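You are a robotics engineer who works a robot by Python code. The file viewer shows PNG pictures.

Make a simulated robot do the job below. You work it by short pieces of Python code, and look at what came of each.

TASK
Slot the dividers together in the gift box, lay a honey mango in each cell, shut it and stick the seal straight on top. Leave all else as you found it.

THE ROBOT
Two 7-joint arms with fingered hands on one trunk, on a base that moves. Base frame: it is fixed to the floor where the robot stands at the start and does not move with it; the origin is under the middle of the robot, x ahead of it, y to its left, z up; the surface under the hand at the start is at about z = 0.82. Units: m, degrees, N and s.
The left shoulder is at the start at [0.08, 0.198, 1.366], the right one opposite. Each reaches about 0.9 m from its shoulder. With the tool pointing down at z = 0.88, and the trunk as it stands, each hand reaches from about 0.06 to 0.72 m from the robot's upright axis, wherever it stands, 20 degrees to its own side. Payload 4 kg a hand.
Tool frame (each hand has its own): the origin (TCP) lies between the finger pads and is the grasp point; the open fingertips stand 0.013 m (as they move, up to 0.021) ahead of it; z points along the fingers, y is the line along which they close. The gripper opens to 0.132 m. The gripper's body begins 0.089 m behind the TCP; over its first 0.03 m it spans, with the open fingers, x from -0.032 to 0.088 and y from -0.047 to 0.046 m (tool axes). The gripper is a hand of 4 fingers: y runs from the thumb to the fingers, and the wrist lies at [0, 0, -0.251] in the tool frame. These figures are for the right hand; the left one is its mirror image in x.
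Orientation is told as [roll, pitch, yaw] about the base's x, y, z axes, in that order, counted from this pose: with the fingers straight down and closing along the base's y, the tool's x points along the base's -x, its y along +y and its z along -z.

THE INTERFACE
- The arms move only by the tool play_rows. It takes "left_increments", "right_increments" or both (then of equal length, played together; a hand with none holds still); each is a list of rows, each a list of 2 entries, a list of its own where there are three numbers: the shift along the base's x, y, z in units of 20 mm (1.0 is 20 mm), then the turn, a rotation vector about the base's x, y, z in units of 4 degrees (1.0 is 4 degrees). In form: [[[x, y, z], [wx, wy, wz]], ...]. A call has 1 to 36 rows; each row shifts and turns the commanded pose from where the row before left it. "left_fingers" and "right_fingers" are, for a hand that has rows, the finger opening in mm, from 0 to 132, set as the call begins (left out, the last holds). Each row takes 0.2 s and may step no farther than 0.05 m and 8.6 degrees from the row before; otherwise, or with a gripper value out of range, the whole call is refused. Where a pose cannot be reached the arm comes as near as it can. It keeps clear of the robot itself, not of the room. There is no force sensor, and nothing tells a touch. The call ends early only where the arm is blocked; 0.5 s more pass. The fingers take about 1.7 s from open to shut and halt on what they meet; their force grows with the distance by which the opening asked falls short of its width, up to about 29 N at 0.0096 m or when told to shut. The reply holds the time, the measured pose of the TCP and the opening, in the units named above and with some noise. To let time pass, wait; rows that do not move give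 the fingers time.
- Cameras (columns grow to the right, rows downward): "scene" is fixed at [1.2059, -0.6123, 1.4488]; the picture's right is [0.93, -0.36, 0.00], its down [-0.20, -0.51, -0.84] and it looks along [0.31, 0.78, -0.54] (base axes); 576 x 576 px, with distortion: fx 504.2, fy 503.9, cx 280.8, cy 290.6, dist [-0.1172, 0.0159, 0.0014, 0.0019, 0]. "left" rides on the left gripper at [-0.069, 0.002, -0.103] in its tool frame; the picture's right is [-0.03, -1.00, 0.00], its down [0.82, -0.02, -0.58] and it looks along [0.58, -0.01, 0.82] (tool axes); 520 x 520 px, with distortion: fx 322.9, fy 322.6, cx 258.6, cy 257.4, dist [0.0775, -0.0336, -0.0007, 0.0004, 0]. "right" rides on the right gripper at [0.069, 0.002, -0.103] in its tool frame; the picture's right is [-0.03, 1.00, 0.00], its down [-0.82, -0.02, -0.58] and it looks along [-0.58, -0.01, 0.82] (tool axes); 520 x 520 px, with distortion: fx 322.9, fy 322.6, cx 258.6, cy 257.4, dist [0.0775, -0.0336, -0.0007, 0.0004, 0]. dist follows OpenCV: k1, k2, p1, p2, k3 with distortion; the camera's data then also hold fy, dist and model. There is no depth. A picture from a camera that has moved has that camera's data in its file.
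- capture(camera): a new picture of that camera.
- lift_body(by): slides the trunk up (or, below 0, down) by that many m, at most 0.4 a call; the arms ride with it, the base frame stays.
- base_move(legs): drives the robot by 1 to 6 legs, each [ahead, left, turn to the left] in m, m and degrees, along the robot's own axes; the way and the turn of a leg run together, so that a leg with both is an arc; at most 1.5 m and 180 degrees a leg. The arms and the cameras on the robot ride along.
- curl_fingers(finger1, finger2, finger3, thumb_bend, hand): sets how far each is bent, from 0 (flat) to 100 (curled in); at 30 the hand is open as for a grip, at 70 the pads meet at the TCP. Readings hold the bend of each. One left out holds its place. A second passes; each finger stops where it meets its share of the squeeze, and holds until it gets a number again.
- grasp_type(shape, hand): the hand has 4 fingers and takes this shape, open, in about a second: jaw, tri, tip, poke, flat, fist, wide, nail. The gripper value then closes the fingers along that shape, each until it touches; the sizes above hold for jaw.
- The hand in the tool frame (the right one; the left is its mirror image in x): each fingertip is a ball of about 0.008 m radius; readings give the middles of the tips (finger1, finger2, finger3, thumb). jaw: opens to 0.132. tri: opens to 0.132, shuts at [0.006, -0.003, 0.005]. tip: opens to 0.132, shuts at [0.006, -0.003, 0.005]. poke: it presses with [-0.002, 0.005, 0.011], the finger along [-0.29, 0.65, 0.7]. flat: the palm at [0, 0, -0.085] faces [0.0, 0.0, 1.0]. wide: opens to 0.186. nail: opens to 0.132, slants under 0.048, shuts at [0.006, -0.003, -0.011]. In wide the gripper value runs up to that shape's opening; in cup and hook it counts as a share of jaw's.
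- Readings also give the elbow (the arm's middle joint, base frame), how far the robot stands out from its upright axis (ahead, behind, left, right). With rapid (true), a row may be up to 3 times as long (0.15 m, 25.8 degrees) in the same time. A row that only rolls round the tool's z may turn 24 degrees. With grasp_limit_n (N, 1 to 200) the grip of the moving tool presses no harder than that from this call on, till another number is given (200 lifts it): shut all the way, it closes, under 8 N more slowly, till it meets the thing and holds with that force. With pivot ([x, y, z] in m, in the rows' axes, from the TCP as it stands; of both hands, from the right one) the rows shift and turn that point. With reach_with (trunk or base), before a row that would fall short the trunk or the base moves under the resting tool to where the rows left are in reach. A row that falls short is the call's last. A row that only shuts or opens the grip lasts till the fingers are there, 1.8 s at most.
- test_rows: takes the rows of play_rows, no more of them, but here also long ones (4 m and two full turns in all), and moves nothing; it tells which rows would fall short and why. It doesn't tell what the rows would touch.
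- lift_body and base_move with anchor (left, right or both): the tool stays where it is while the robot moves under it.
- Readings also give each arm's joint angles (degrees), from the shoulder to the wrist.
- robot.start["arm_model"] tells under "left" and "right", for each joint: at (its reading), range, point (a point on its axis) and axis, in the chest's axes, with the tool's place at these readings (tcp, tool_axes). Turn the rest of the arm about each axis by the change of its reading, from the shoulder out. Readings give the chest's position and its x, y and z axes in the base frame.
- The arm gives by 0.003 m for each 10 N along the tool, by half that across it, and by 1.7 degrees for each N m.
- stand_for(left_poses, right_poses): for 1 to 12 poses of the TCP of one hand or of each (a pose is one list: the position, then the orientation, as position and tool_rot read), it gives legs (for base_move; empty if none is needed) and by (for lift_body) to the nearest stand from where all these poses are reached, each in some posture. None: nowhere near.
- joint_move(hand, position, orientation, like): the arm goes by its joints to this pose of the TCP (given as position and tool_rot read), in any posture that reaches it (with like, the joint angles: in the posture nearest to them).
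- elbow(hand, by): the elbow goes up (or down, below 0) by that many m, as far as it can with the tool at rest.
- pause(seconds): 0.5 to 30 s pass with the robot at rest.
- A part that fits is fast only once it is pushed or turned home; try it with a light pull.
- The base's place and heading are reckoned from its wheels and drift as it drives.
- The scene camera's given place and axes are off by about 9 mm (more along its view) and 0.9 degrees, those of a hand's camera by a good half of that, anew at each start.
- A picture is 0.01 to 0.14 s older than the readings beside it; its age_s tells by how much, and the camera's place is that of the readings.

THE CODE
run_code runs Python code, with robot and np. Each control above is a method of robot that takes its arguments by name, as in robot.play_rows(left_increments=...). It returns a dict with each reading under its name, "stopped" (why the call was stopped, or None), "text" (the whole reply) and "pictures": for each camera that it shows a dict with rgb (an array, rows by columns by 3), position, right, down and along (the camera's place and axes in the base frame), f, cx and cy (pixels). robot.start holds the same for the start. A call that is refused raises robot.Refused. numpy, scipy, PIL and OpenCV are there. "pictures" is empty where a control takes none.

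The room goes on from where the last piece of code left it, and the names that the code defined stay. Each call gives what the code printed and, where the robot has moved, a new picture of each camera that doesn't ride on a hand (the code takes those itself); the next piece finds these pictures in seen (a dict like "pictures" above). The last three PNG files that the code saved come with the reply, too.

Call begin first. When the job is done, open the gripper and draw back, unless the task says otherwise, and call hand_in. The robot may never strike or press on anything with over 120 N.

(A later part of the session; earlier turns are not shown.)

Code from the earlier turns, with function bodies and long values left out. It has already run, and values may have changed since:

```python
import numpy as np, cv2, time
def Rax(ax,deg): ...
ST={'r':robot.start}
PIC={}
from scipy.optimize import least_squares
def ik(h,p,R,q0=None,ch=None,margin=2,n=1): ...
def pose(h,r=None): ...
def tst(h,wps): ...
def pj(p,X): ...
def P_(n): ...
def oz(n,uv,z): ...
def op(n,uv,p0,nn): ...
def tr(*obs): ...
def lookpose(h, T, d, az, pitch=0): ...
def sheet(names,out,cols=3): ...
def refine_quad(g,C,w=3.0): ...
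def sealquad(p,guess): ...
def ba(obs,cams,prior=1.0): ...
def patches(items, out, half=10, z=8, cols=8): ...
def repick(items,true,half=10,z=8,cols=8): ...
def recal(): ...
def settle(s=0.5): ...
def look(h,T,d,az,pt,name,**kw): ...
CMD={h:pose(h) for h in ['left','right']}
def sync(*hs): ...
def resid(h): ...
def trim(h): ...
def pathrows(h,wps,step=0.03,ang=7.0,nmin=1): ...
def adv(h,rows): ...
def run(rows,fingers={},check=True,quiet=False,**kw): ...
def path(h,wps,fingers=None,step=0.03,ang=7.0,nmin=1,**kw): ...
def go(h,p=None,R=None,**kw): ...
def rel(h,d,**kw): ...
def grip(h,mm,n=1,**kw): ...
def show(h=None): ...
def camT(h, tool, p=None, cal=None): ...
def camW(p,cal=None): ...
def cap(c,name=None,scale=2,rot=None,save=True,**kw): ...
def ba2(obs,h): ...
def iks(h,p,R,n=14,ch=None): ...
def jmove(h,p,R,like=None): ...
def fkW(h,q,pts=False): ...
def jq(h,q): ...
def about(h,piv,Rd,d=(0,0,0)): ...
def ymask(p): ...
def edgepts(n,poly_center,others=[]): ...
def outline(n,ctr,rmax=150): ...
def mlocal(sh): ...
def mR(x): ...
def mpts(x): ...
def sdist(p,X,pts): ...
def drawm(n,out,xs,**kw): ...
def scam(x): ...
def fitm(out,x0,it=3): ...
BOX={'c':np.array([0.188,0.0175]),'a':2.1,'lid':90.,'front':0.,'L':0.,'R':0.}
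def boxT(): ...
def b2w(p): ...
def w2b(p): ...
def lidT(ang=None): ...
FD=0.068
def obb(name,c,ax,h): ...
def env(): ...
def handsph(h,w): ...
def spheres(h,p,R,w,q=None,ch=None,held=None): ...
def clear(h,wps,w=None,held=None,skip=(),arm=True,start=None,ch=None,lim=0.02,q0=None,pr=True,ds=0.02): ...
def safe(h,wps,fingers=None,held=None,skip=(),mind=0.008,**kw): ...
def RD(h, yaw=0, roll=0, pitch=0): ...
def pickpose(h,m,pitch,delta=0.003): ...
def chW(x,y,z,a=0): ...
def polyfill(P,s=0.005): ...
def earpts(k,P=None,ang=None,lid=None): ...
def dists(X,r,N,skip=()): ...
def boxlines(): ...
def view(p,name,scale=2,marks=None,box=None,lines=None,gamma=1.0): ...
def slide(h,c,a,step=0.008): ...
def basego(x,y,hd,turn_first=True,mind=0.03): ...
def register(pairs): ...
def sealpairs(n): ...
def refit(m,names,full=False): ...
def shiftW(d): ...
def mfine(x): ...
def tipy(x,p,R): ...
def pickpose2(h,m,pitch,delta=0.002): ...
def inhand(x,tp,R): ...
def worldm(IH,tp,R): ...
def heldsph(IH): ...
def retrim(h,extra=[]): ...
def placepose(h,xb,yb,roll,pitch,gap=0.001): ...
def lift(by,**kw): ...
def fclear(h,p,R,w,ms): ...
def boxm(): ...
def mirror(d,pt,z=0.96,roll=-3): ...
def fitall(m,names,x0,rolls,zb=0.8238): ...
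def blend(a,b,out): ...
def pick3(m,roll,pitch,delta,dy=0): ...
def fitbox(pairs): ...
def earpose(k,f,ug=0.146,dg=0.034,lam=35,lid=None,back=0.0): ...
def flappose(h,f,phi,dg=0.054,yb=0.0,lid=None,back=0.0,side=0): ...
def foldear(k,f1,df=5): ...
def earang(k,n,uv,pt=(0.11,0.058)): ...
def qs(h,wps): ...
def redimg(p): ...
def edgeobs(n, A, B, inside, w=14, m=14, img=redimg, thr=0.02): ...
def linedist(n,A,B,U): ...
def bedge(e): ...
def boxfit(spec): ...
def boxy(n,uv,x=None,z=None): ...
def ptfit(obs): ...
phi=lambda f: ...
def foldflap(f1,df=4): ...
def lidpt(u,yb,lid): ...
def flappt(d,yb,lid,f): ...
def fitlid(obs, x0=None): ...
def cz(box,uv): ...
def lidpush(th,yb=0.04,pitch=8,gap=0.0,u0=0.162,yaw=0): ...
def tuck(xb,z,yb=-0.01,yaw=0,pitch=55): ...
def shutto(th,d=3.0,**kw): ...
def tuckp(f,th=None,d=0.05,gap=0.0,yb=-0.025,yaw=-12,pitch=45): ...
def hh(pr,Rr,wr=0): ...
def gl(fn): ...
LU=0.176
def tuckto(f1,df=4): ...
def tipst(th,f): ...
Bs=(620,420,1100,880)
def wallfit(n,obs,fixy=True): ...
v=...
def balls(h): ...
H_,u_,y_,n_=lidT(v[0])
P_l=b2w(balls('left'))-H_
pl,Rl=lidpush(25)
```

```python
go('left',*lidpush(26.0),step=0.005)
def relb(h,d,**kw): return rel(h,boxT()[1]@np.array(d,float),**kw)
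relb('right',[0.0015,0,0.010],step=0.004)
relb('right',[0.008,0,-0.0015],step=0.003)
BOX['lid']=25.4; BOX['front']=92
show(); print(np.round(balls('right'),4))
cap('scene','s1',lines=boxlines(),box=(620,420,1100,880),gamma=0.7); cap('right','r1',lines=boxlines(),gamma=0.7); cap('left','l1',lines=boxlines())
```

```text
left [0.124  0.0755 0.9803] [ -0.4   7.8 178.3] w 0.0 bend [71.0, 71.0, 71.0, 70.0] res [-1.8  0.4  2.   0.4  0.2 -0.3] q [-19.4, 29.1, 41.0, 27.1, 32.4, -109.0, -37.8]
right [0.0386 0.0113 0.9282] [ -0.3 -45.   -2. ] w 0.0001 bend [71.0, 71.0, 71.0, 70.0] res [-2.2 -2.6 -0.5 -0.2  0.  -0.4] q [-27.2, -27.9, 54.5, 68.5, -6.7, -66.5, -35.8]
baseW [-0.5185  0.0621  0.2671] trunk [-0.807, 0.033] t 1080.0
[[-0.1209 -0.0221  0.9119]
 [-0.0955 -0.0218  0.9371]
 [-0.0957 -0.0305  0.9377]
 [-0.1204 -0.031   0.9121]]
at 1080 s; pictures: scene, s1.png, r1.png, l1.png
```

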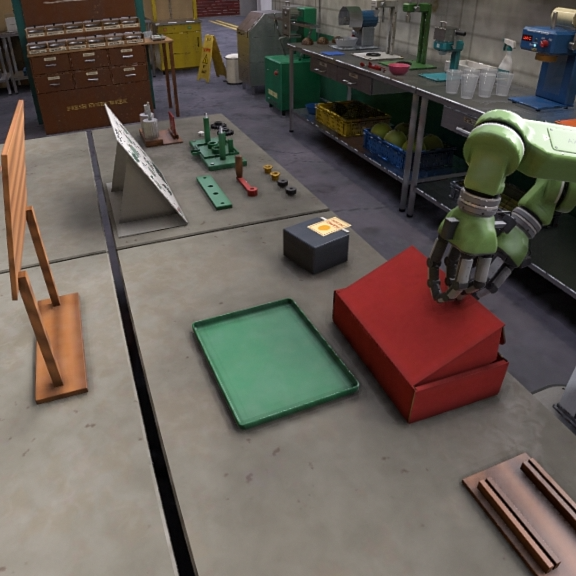

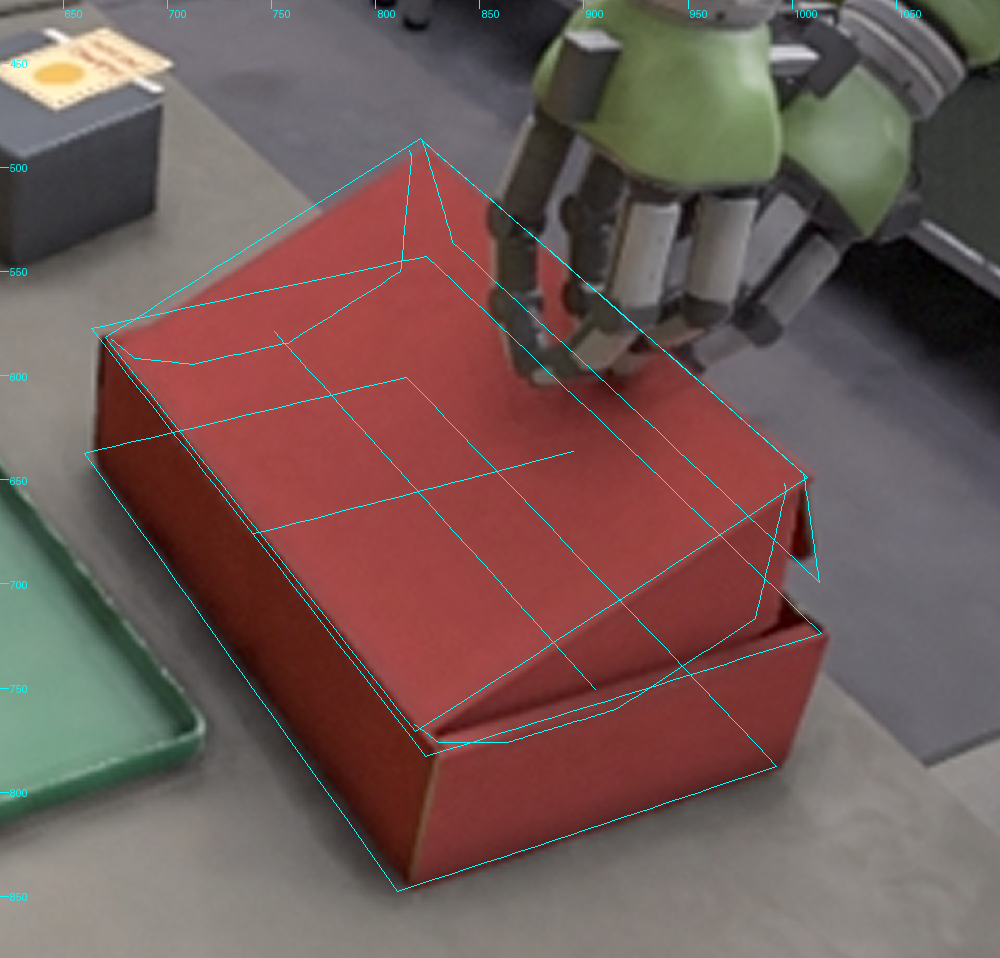

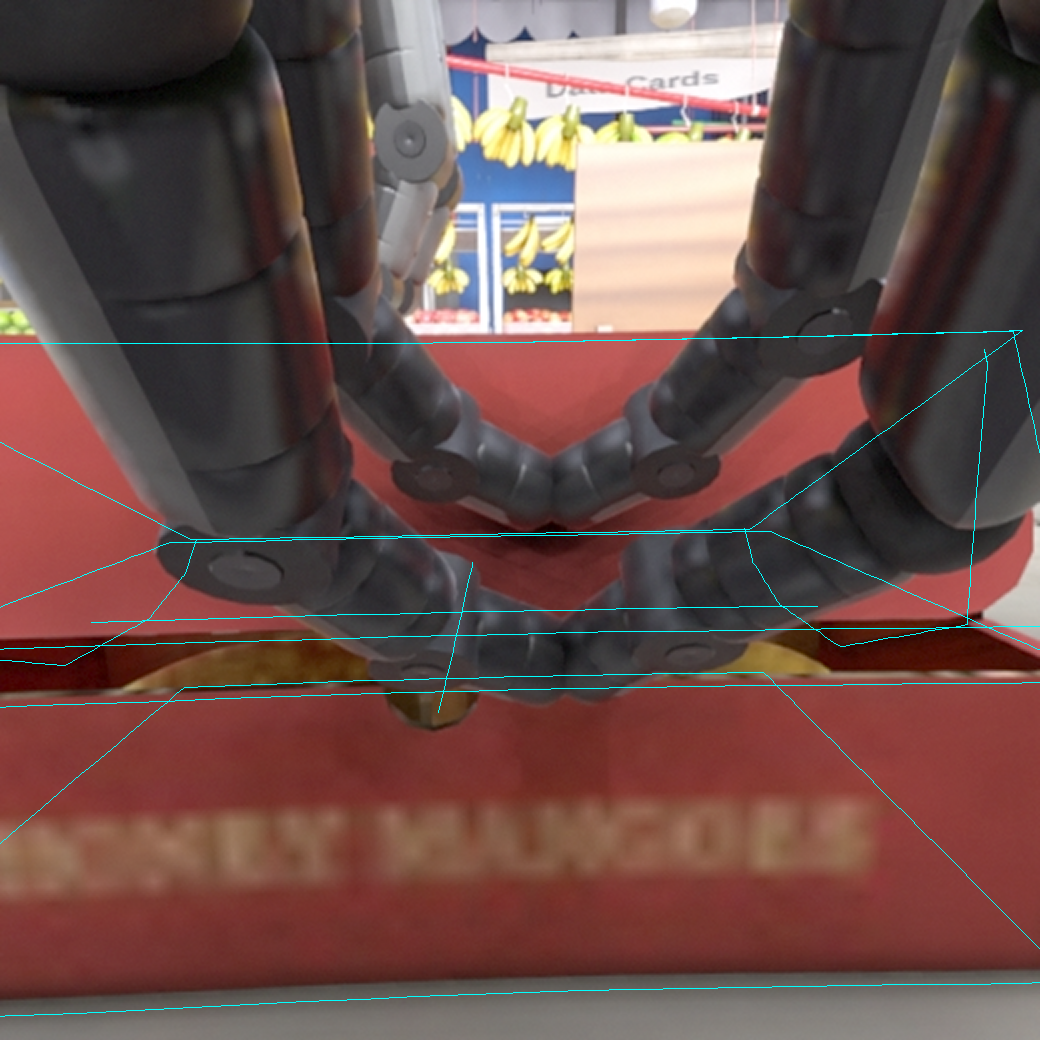

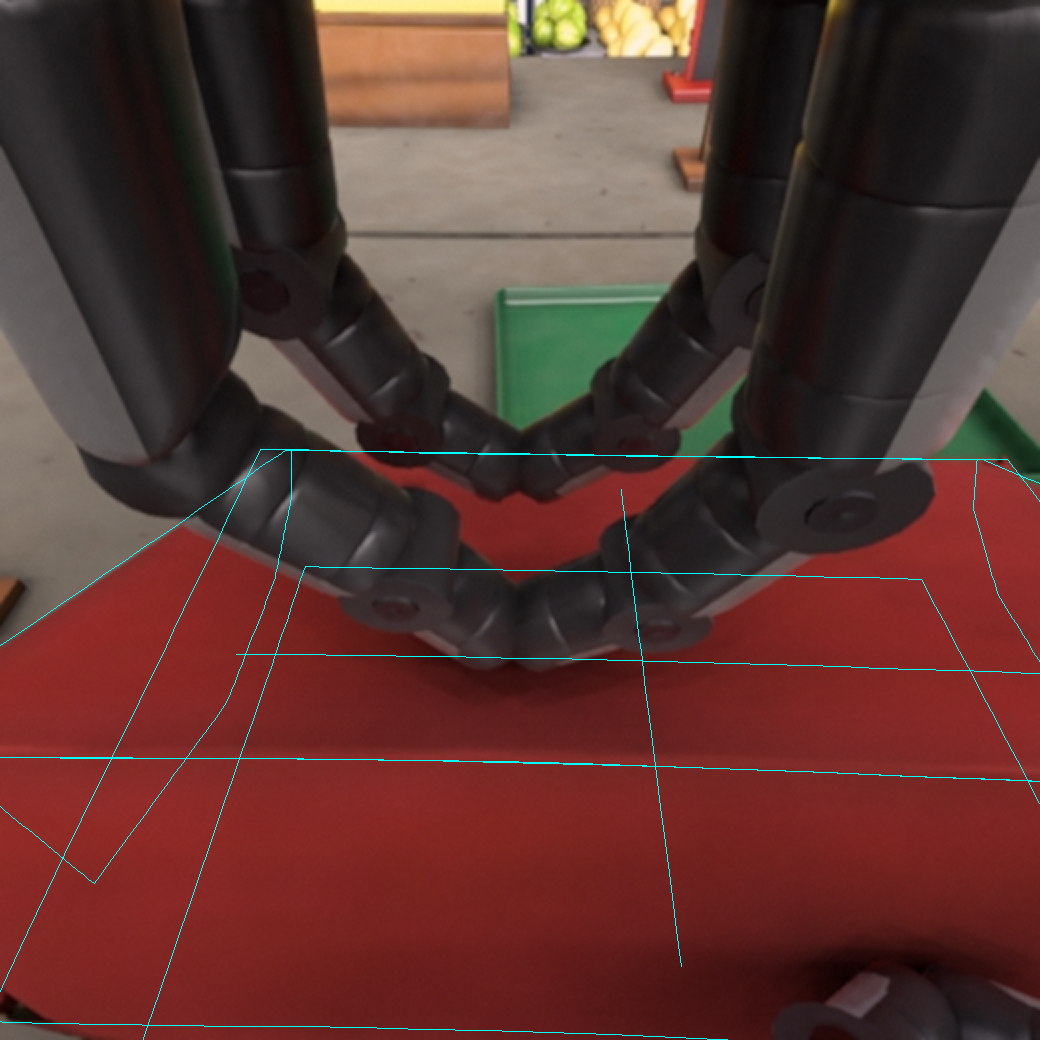

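```python
PIC['sA']=PIC['s1']
relb('right',[0.010,0,-0.0005],step=0.003)
BOX['front']=104
show(); print(np.round(balls('right'),4))
cap('scene','s1',lines=boxlines(),box=(620,420,1100,880),gamma=0.7); cap('right','r1',lines=boxlines(),gamma=0.7); cap('left','l1',lines=boxlines())
```

```text
left [0.125  0.0754 0.9796] [ -0.4   7.8 178.3] w 0.0 bend [71.0, 71.0, 71.0, 70.0] res [-0.8  0.3  1.3  0.4  0.2 -0.3] q [-19.4, 29.1, 41.0, 27.1, 32.4, -109.0, -37.8]
right [0.0505 0.0107 0.9271] [ -0.3 -45.   -2. ] w 0.0001 bend [71.0, 71.0, 71.0, 70.0] res [-0.3 -3.  -1.1 -0.2  0.  -0.4] q [-26.4, -25.6, 53.9, 66.7, -6.4, -65.9, -36.8]
baseW [-0.5185  0.0621  0.2671] trunk [-0.807, 0.033] t 1081.1
[[-0.109  -0.0224  0.9108]
 [-0.084  -0.0221  0.936 ]
 [-0.0838 -0.0309  0.9366]
 [-0.1085 -0.0313  0.911 ]]
at 1081 s; pictures: scene, s1.png, r1.png, l1.png
```

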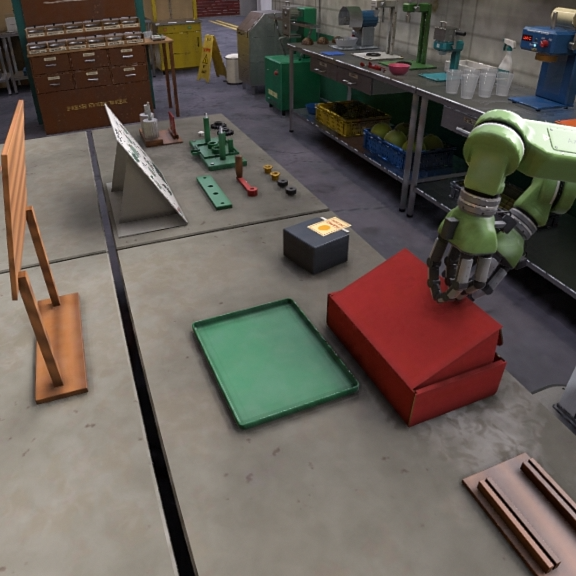

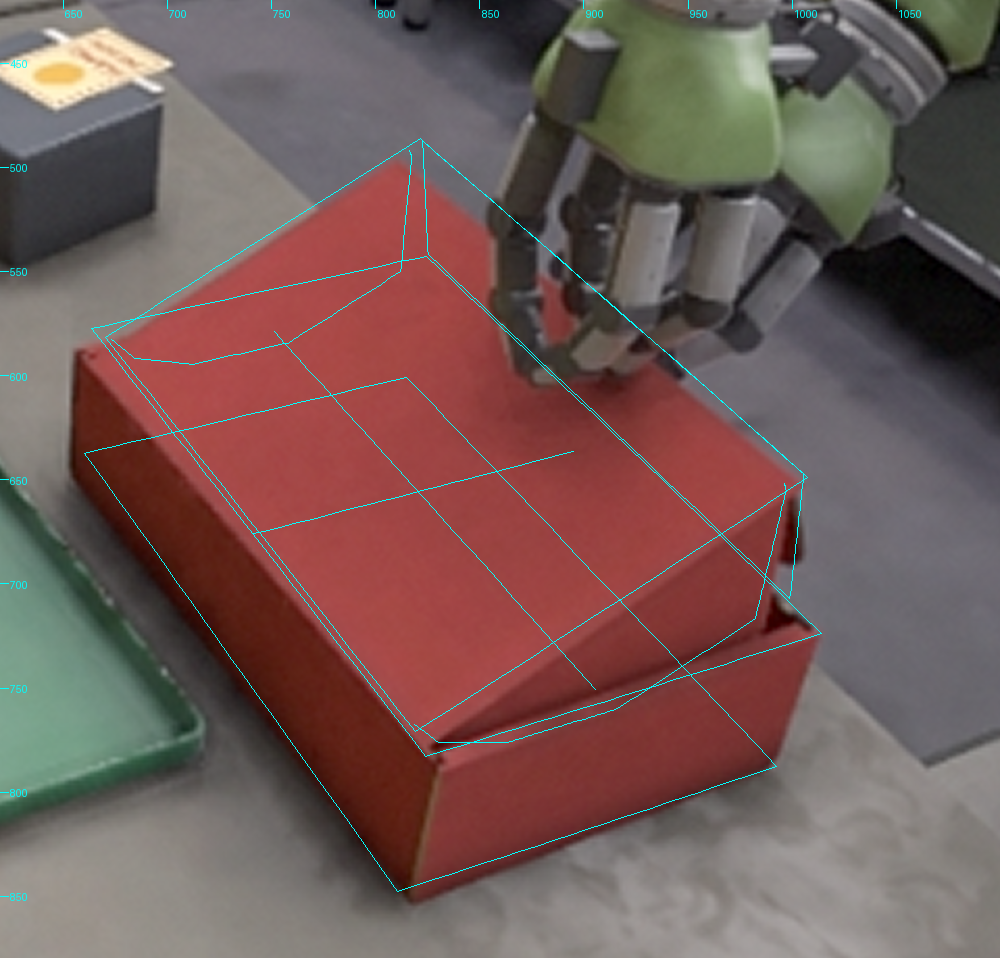

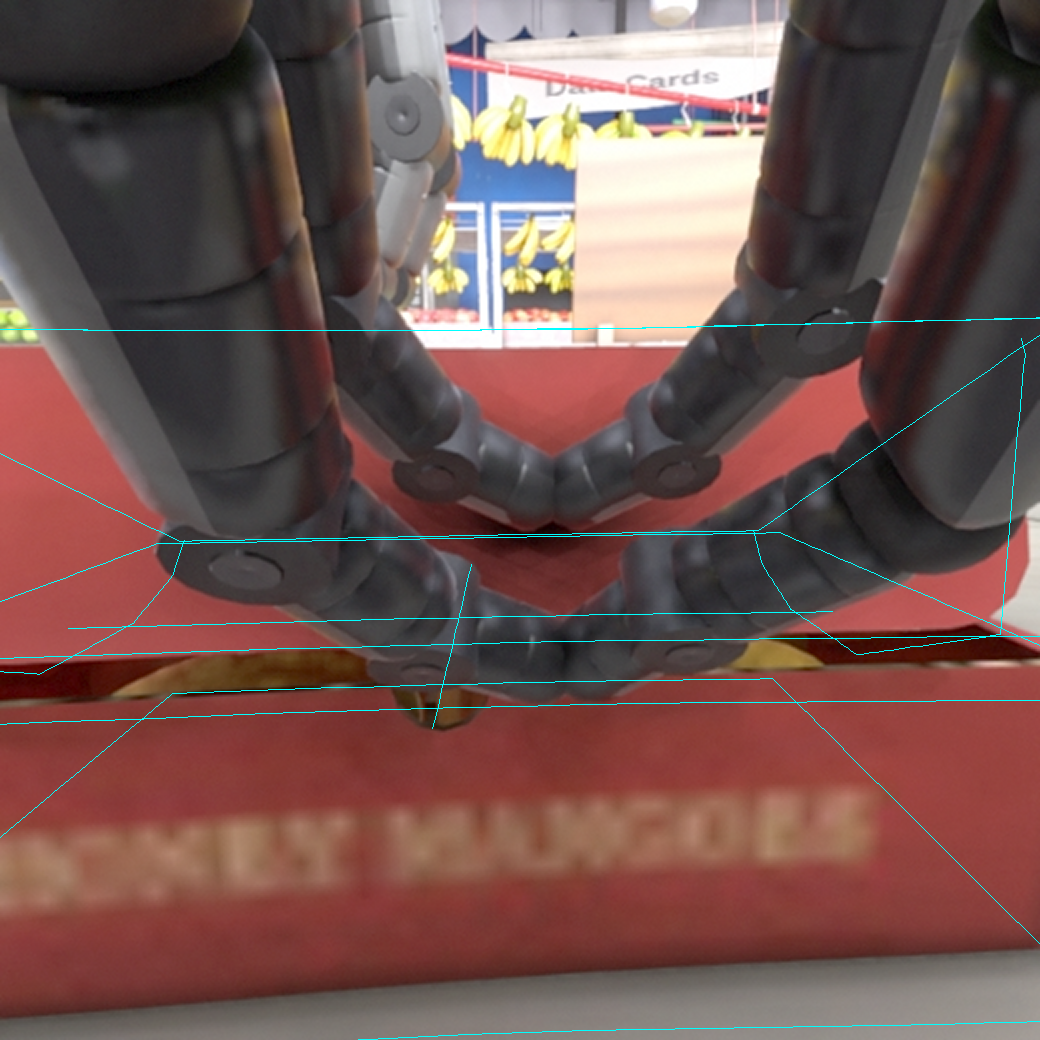

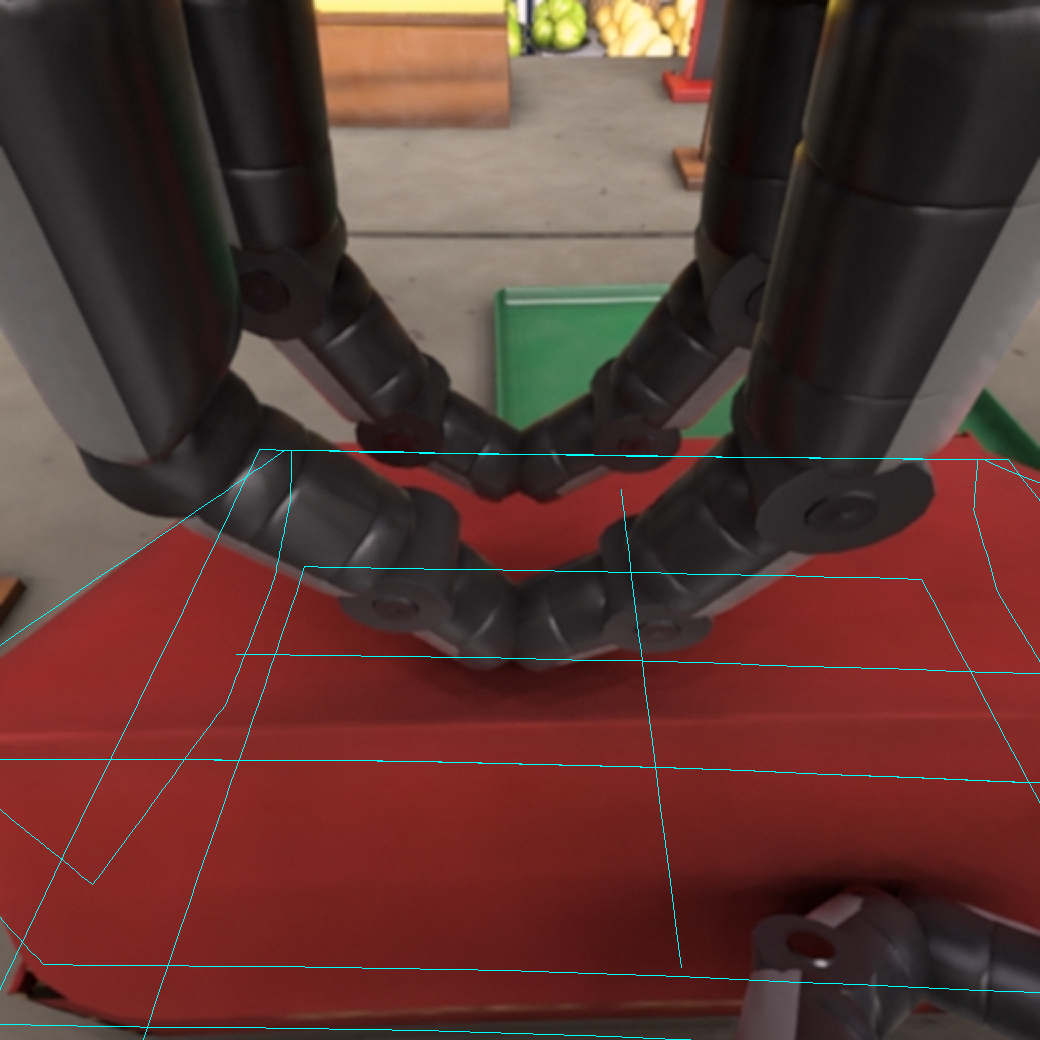

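```python
relb('right',[-0.008,0,0.0],step=0.003)
cap('scene','s1',box=Bs,gamma=0.6); cap('right','r1',gamma=0.7); cap('left','l1',gamma=0.7)
SREF=[((428,875),0.8195),((845,630),0.894),((123,333),0.894),((118,462),0.8195)]
def sceneposefit(uvs,setit=True):
    A=np.array([oz('s1',cz(Bs,a_),z_)[:2] for (a_,z_),b_ in zip(SREF,uvs) if b_]); Bq=np.array([oz('s1',cz(Bs,b_),z_)[:2] for (a_,z_),b_ in zip(SREF,uvs) if b_])
    cc=np.array([0.1421,0.0356])
    f=lambda v:((A-cc)@Rax([0,0,1],v[2])[:2,:2].T+cc+v[:2]-Bq).ravel()*1000
    s=least_squares(f,[0,0,0.]); print('box',np.round(cc+s.x[:2],4),round(-1.87+s.x[2],2),'res',np.round(s.fun,1))
    if setit: BOX.update(c=cc+s.x[:2],a=-1.87+s.x[2]); boxm()
sceneposefit([(413,903),(813,640),(76,349),(73,472)])
```

```text
box [0.162  0.0371] 0.06 res [ 2.  -5.3 -1.2 -1.1 -1.5  0.8  0.7  5.6]
at 1082 s; pictures: scene, s1.png, r1.png, l1.png
```

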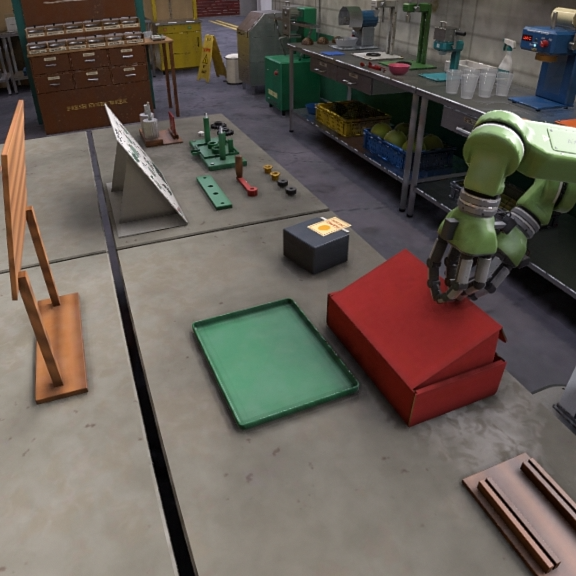

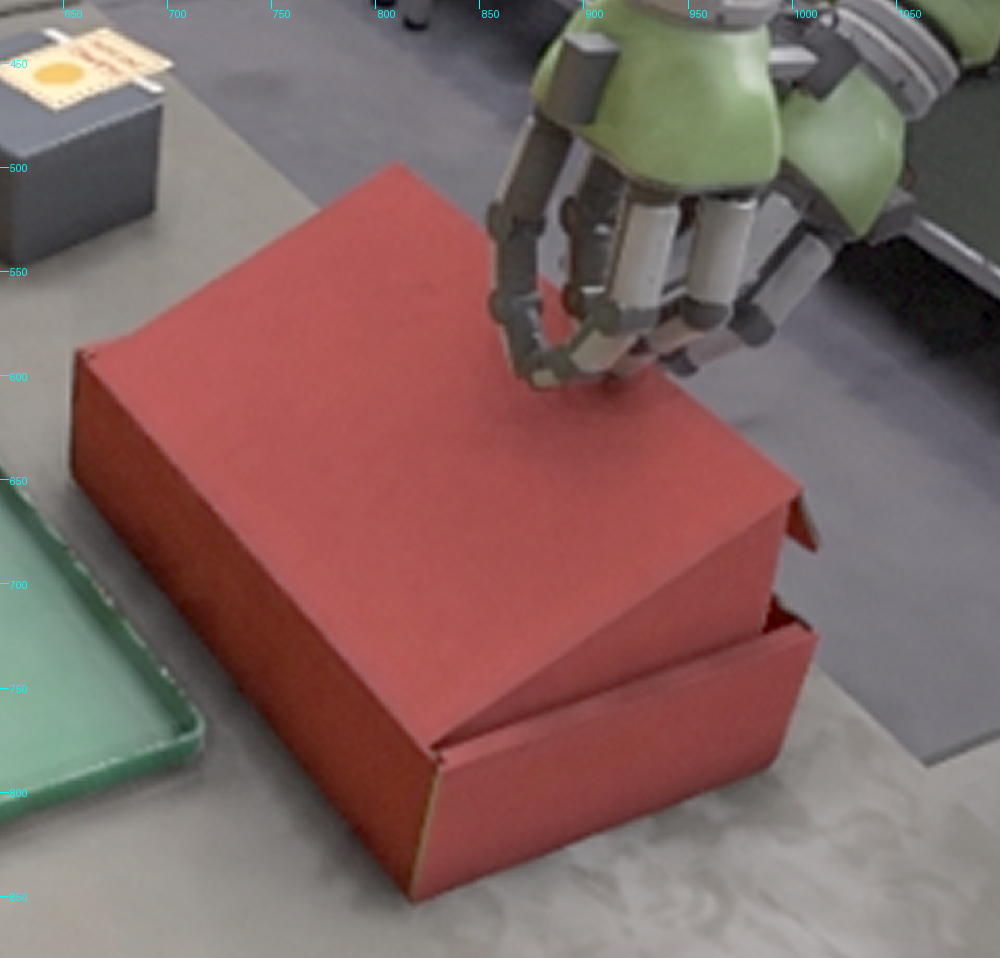

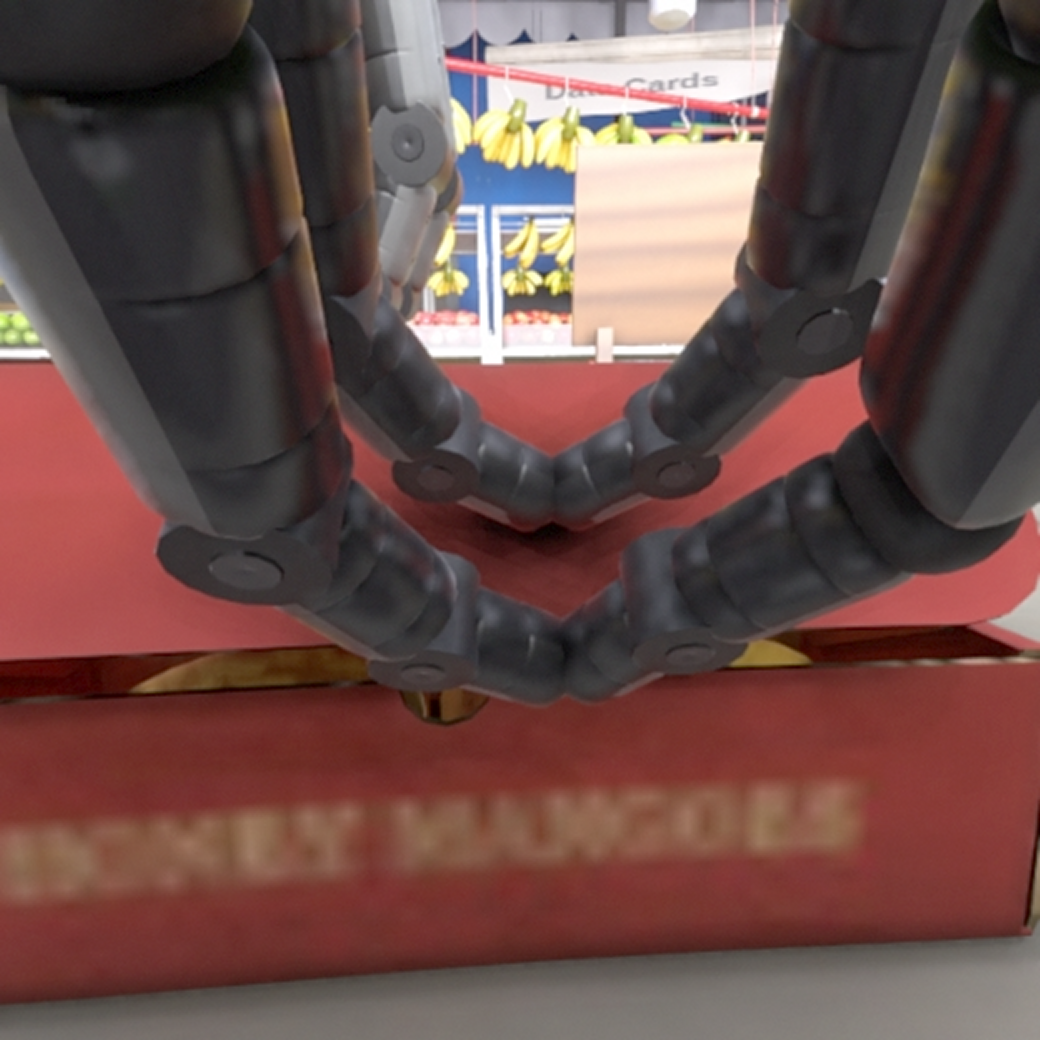

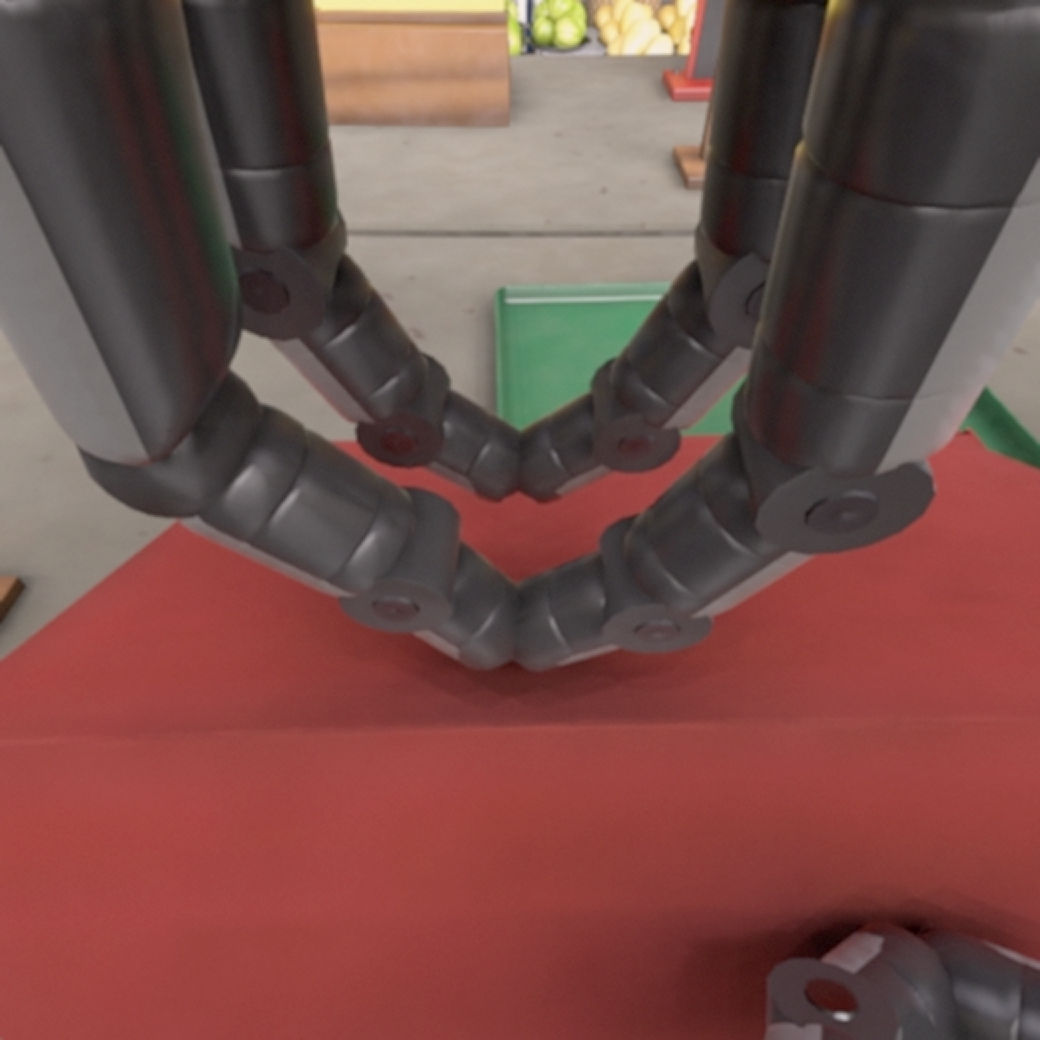

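```python
def edgefit(obs,pr=True,fixy=False):
    # obs: (picture, box point a, box point b or None, pixel)
    c_=BOX['c'].copy()
    def f(v):
        BOX.update(c=v[:2].copy(),a=v[2]); r=[]
        for n,a_,b_,uv in obs:
            r+=list(pj(PIC[n],b2w(a_))[0]-uv) if b_ is None else list(linedist(n,b2w(a_),b2w(b_),[uv]))
        return np.r_[r,(v[1]-c_[1])*(1e5 if fixy else 100)]
    s=least_squares(f,np.r_[BOX['c'],BOX['a']],x_scale=[.001,.001,.3]); print('box',np.round(s.x,4),np.round(f(s.x),1)); boxm()
FB=([-.0915,-.1,.8195],[-.0915,.1,.8195]); FT=([-.0915,-.1,.894],[-.0915,.1,.894]); BT=([.0915,-.1,.894],[.0915,.1,.894])
edgefit([('r1',*FB,(100,997)),('r1',*FB,(900,940)),('r1',*FT,(100,701)),('r1',*FT,(900,666)),('r1',[-.0915,-.147,.8195],None,(1040,935)),('r1',[-.0915,0,.883],None,(443,724))])
v=fitlid([('r1','lid',LU+0.001,None,(500,363)),('r1','lid',LU+0.001,None,(50,361)),('r1','flap',FD,None,(100,654)),('r1','flap',FD,None,(900,626))],[23,86]); tipst(*v)
BOX['lid'],BOX['front']=v
view(PIC['r1'],'r1',lines=boxlines(),gamma=0.7); view(PIC['l1'],'l1',lines=boxlines(),gamma=0.7); view(PIC['s1'],'s1',lines=boxlines(),box=Bs,gamma=0.7)
H_,u_,y_,n_=lidT(v[0]); P_l=b2w(balls('left'))-H_; print('left u,gap',np.round(P_l@u_,4),np.round(P_l@n_-0.0095,4)); print(np.round(balls('right'),4))
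```

```text
box [0.1621 0.0377 1.0899] [ 2.1  3.4 -3.2 -2.  -4.8  4.1  4.4  0.1  0.1]
lid, flap [23.7 79.8] res [-1.1  1.3  0.9 -0.9]
tip box x,z [-0.1096  0.9099] r 0.1996
left u,gap [0.1633 0.1323 0.1318 0.1634] [0.0017 0.02   0.0206 0.001 ]
[[-0.1272 -0.0198  0.9119]
 [-0.1023 -0.0205  0.9372]
 [-0.1025 -0.0293  0.9378]
 [-0.1271 -0.0287  0.9122]]
at 1082 s; pictures: r1.png, l1.png, s1.png
```

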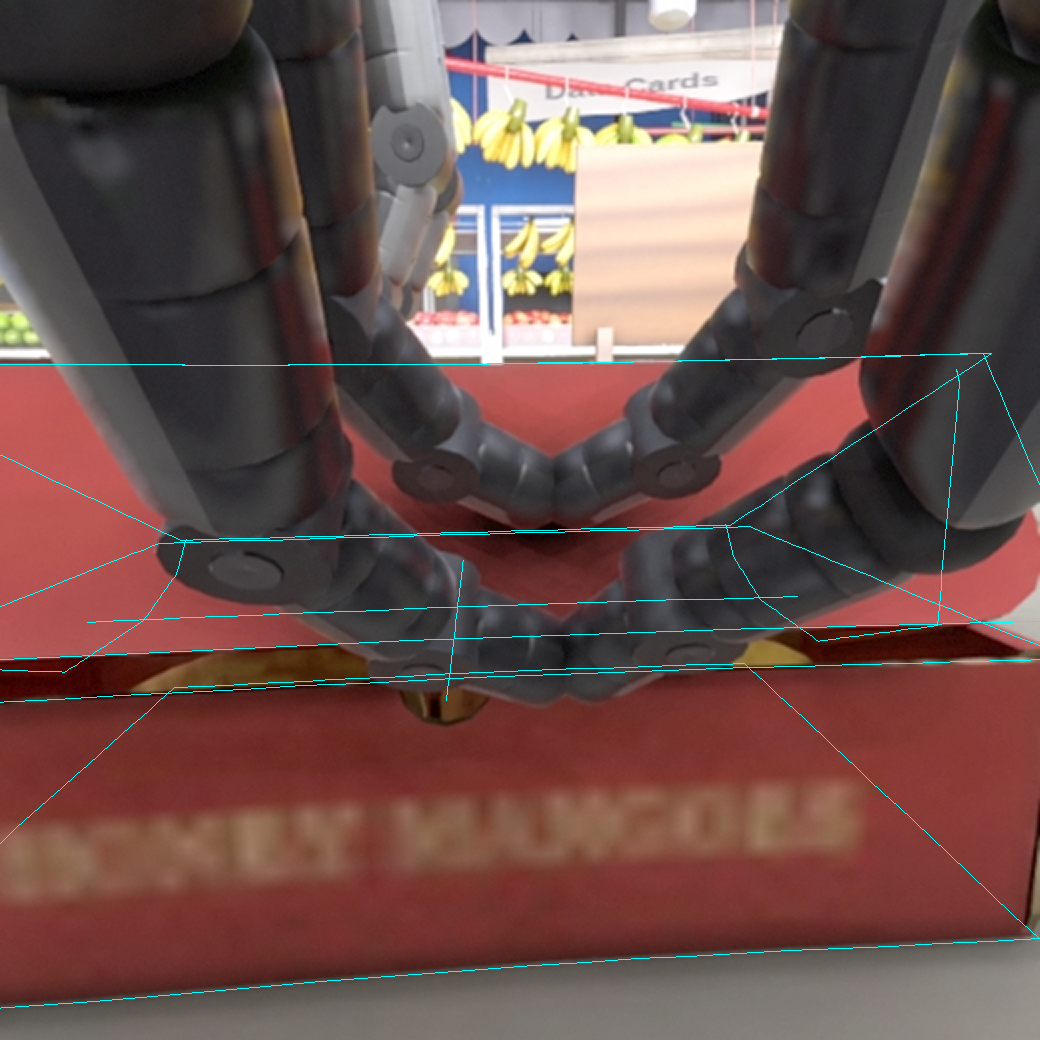

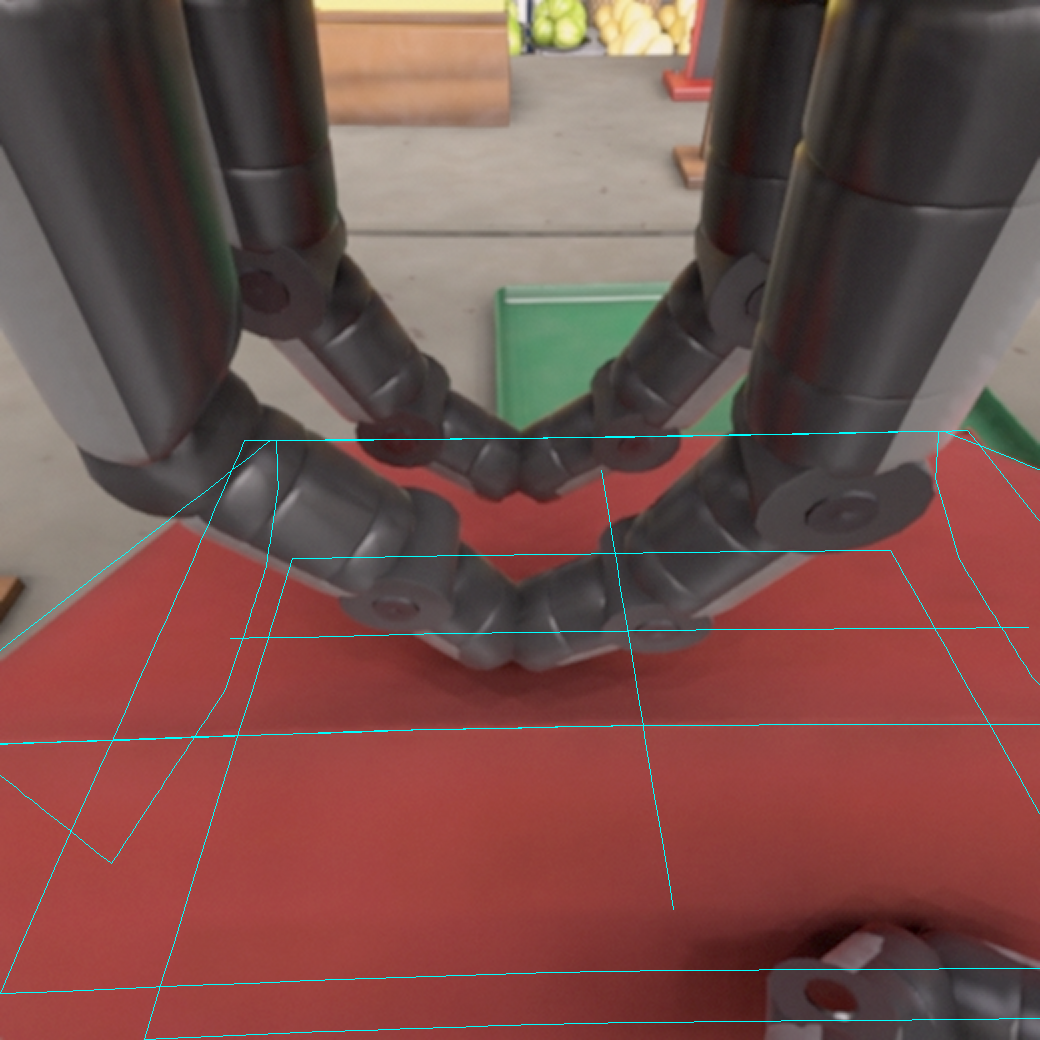

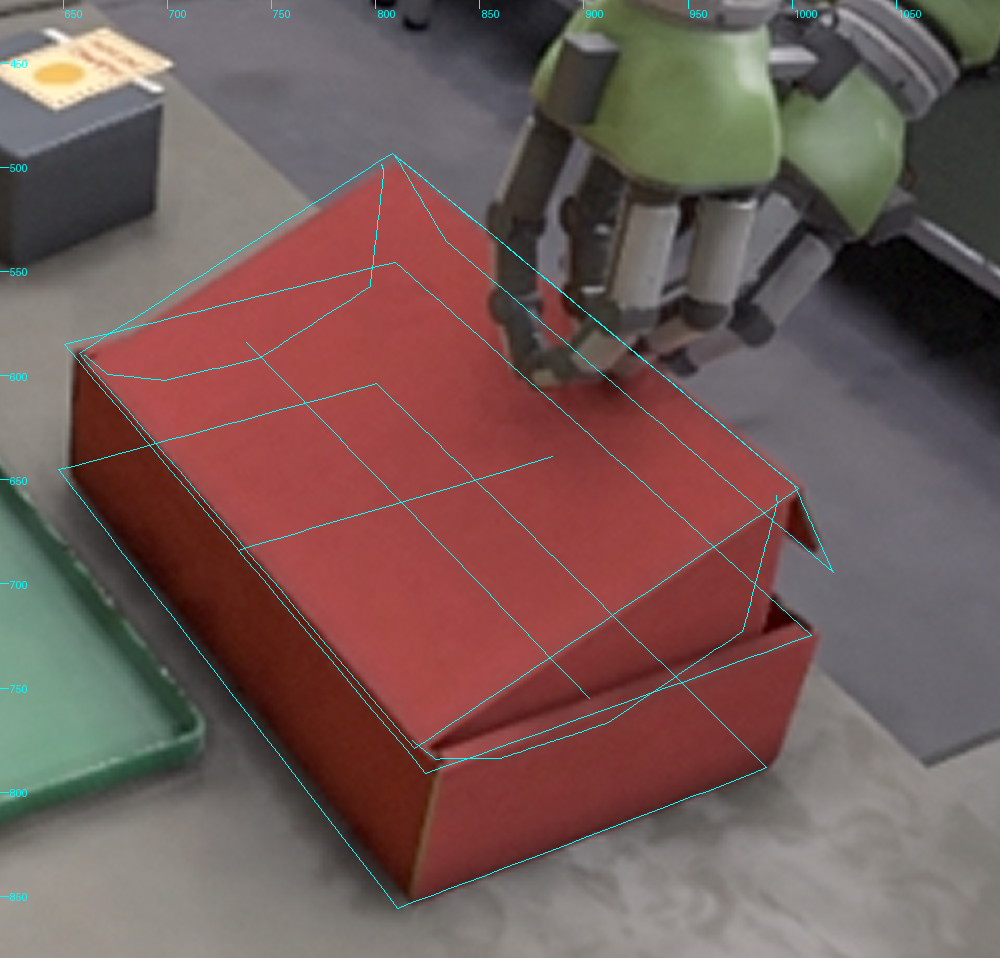

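```python
def lidp(th,U,yb=0.005,pitch=14,gap=0.0):
    H,u,y,n=lidT(th); R=RD('left',BOX['a'],0,pitch)
    return H+u*U+y*yb+n*(0.0095+gap)-R@np.array([-0.018,0,0.005]),R
print(RD('left',0,0,0)@np.array([-0.018,0,0]))
wl=[(CMD['left'][0]+n_*0.006,None),lidp(23.7,0.085,gap=0.007),lidp(26.5,0.085)]
wl[0]=(wl[0][0],CMD['left'][1])
qs('left',wl); clear('left',wl); print(tst('left',wl))
sv=CMD['left']; CMD['left']=wl[-1]; print([hh(*tuckp(f,26.3,d=0.055,yb=0.0,yaw=0)) for f in (56,80,104)]); CMD['left']=sv
```

```text
[-0.018  0.     0.   ]
q2 [31 31 31 39 49 72 72 72 72] last [-21  72 -12  19  16 -77 -45   0] miss 0.4
left near {'lid': (4, 'finger', 2), 'front': (14, 'finger', 0)} 
every row is in reach
[(43, 'arm', 'wrist'), (56, 'forearm', 'wrist'), (57, 'cam', 'bump')]
at 1082 s; pictures: scene
```

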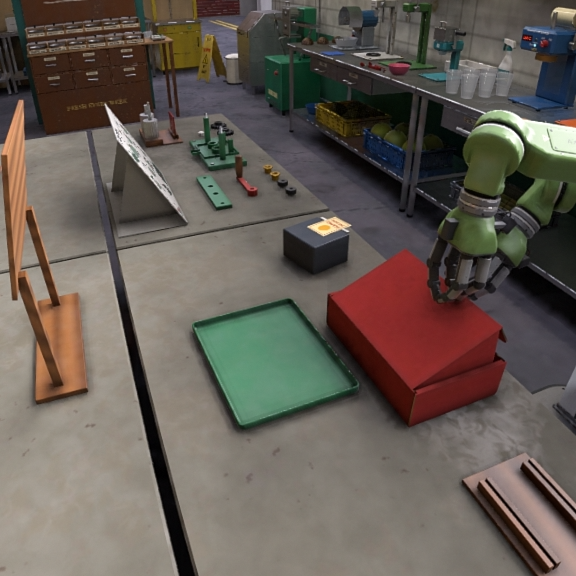

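```python
def lidp(th,U,yb=0.005,pitch=14,gap=0.0,yaw=0,roll=0):
    H,u,y,n=lidT(th); R=Rax([0,0,1],BOX['a'])@RD('left',yaw,roll,pitch)
    tips=np.array([[sx*0.018,sy*0.005,0.005] for sx in(1,-1) for sy in (1,-1)])@R.T
    dn=tips@n; t=tips[dn<dn.min()+0.0025].mean(0); t=t-n*(t@n-dn.min())
    return H+u*U+y*yb+n*(0.0095+gap)-t,R
sv=CMD['left']; qsv=ST['r']['left_joint angles']
for U,yb,pt,yw in [(0.09,0.01,18,0),(0.10,0.01,14,0),(0.10,0.01,18,0),(0.09,0.01,20,-25),(0.10,0.01,18,-25),(0.08,0.01,24,-30)]:
    w=lidp(26.5,U,yb,pt,yaw=yw); e,ea,q=ik('left',*w,q0=qsv)
    a=spheres('left',*w,0,q); out=[]
    for f in (56,80,104):
        b=spheres('right',*tuckp(f,26.3,d=0.055,yb=0.005,yaw=0),0)
        D=np.linalg.norm(a[0][:,None]-b[0][None],axis=2)-a[1][:,None]-b[1][None]; i,j=np.unravel_index(D.argmin(),D.shape); out.append((round(D.min()*1000),a[2][i],b[2][j]))
    print(U,yb,pt,yw,round(e,4),np.round(q),out)
```

```text
0.09 0.01 18 0 0.0 [-21.  48.  17.  22.  17. -83. -43.] [(32, 'arm', 'wrist'), (44, 'arm', 'wrist'), (45, 'cam', 'bump')]
0.1 0.01 14 0 0.0 [-21.  52.  14.  20.  20. -87. -42.] [(42, 'arm', 'wrist'), (55, 'arm', 'wrist'), (46, 'cam', 'bump')]
0.1 0.01 18 0 0.0 [-22.  42.  23.  24.  18. -87. -41.] [(26, 'arm', 'wrist'), (39, 'arm', 'wrist'), (38, 'cam', 'bump')]
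0.09 0.01 20 -25 0.0 [-19.  41.  22.  27.  26. -83. -72.] [(35, 'arm', 'wrist'), (46, 'arm', 'wrist'), (55, 'arm', 'wrist')]
0.1 0.01 18 -25 0.0 [-19.  41.  23.  27.  27. -87. -70.] [(35, 'arm', 'wrist'), (47, 'arm', 'wrist'), (56, 'arm', 'wrist')]
0.08 0.01 24 -30 0.0 [-17.  39.  22.  29.  28. -79. -81.] [(35, 'arm', 'wrist'), (45, 'arm', 'wrist'), (53, 'forearm', 'wrist')]
at 1082 s; pictures: none, as the robot has not moved
```

```python
LP=dict(U=0.09,yb=0.01,pitch=20,yaw=-25)
wl=[(CMD['left'][0]+n_*0.006,CMD['left'][1]),lidp(23.7,gap=0.008,**LP),lidp(26.5,**LP)]
qs('left',wl); safe('left',wl,mind=0.002,step=0.015,ang=4)
show('left')
# right: back off up and outward, the lid follows up to the left fingers
relb('right',[-0.004,0,0.009],step=0.004); relb('right',[-0.022,0,0.024],step=0.005)
BOX['lid']=26.3; BOX['front']=58
cap('scene','s1',lines=boxlines(),box=Bs,gamma=0.7); cap('right','r1',lines=boxlines(),gamma=0.7); cap('left','l1',lines=boxlines()); show()
```

```text
q2 [31 31 31 34 37 41 41 41 41] last [-19  41  21  27  26 -83 -72   0] miss 0.0
left near {'lid': (4, 'finger', 2), 'front': (14, 'finger', 0)} 
left [0.1885 0.0409 0.9563] [ -0.3  19.7 155.8] w 0.0 bend [71.0, 71.0, 71.0, 70.0] res [-0.9 -0.9  0.4  0.4  0.2 -0.2] q [-18.8, 39.1, 23.6, 28.7, 26.4, -85.1, -71.4]
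left [0.1887 0.041  0.9566] [ -0.3  19.8 155.8] w 0.0 bend [71.0, 71.0, 71.0, 70.0] res [-0.6 -0.8  0.7  0.3  0.1 -0.2] q [-18.7, 38.9, 23.8, 28.8, 26.4, -85.2, -71.3]
right [0.0181 0.0111 0.9611] [  0.  -45.1  -2. ] w 0.0001 bend [71.0, 71.0, 71.0, 70.0] res [ 1.3 -2.3 -0.1 -0.  -0.1 -0.2] q [-28.9, -34.1, 59.2, 74.9, -4.6, -72.6, -34.3]
baseW [-0.5185  0.0621  0.2671] trunk [-0.807, 0.033] t 1087.6
at 1088 s; pictures: scene, s1.png, r1.png, l1.png
```

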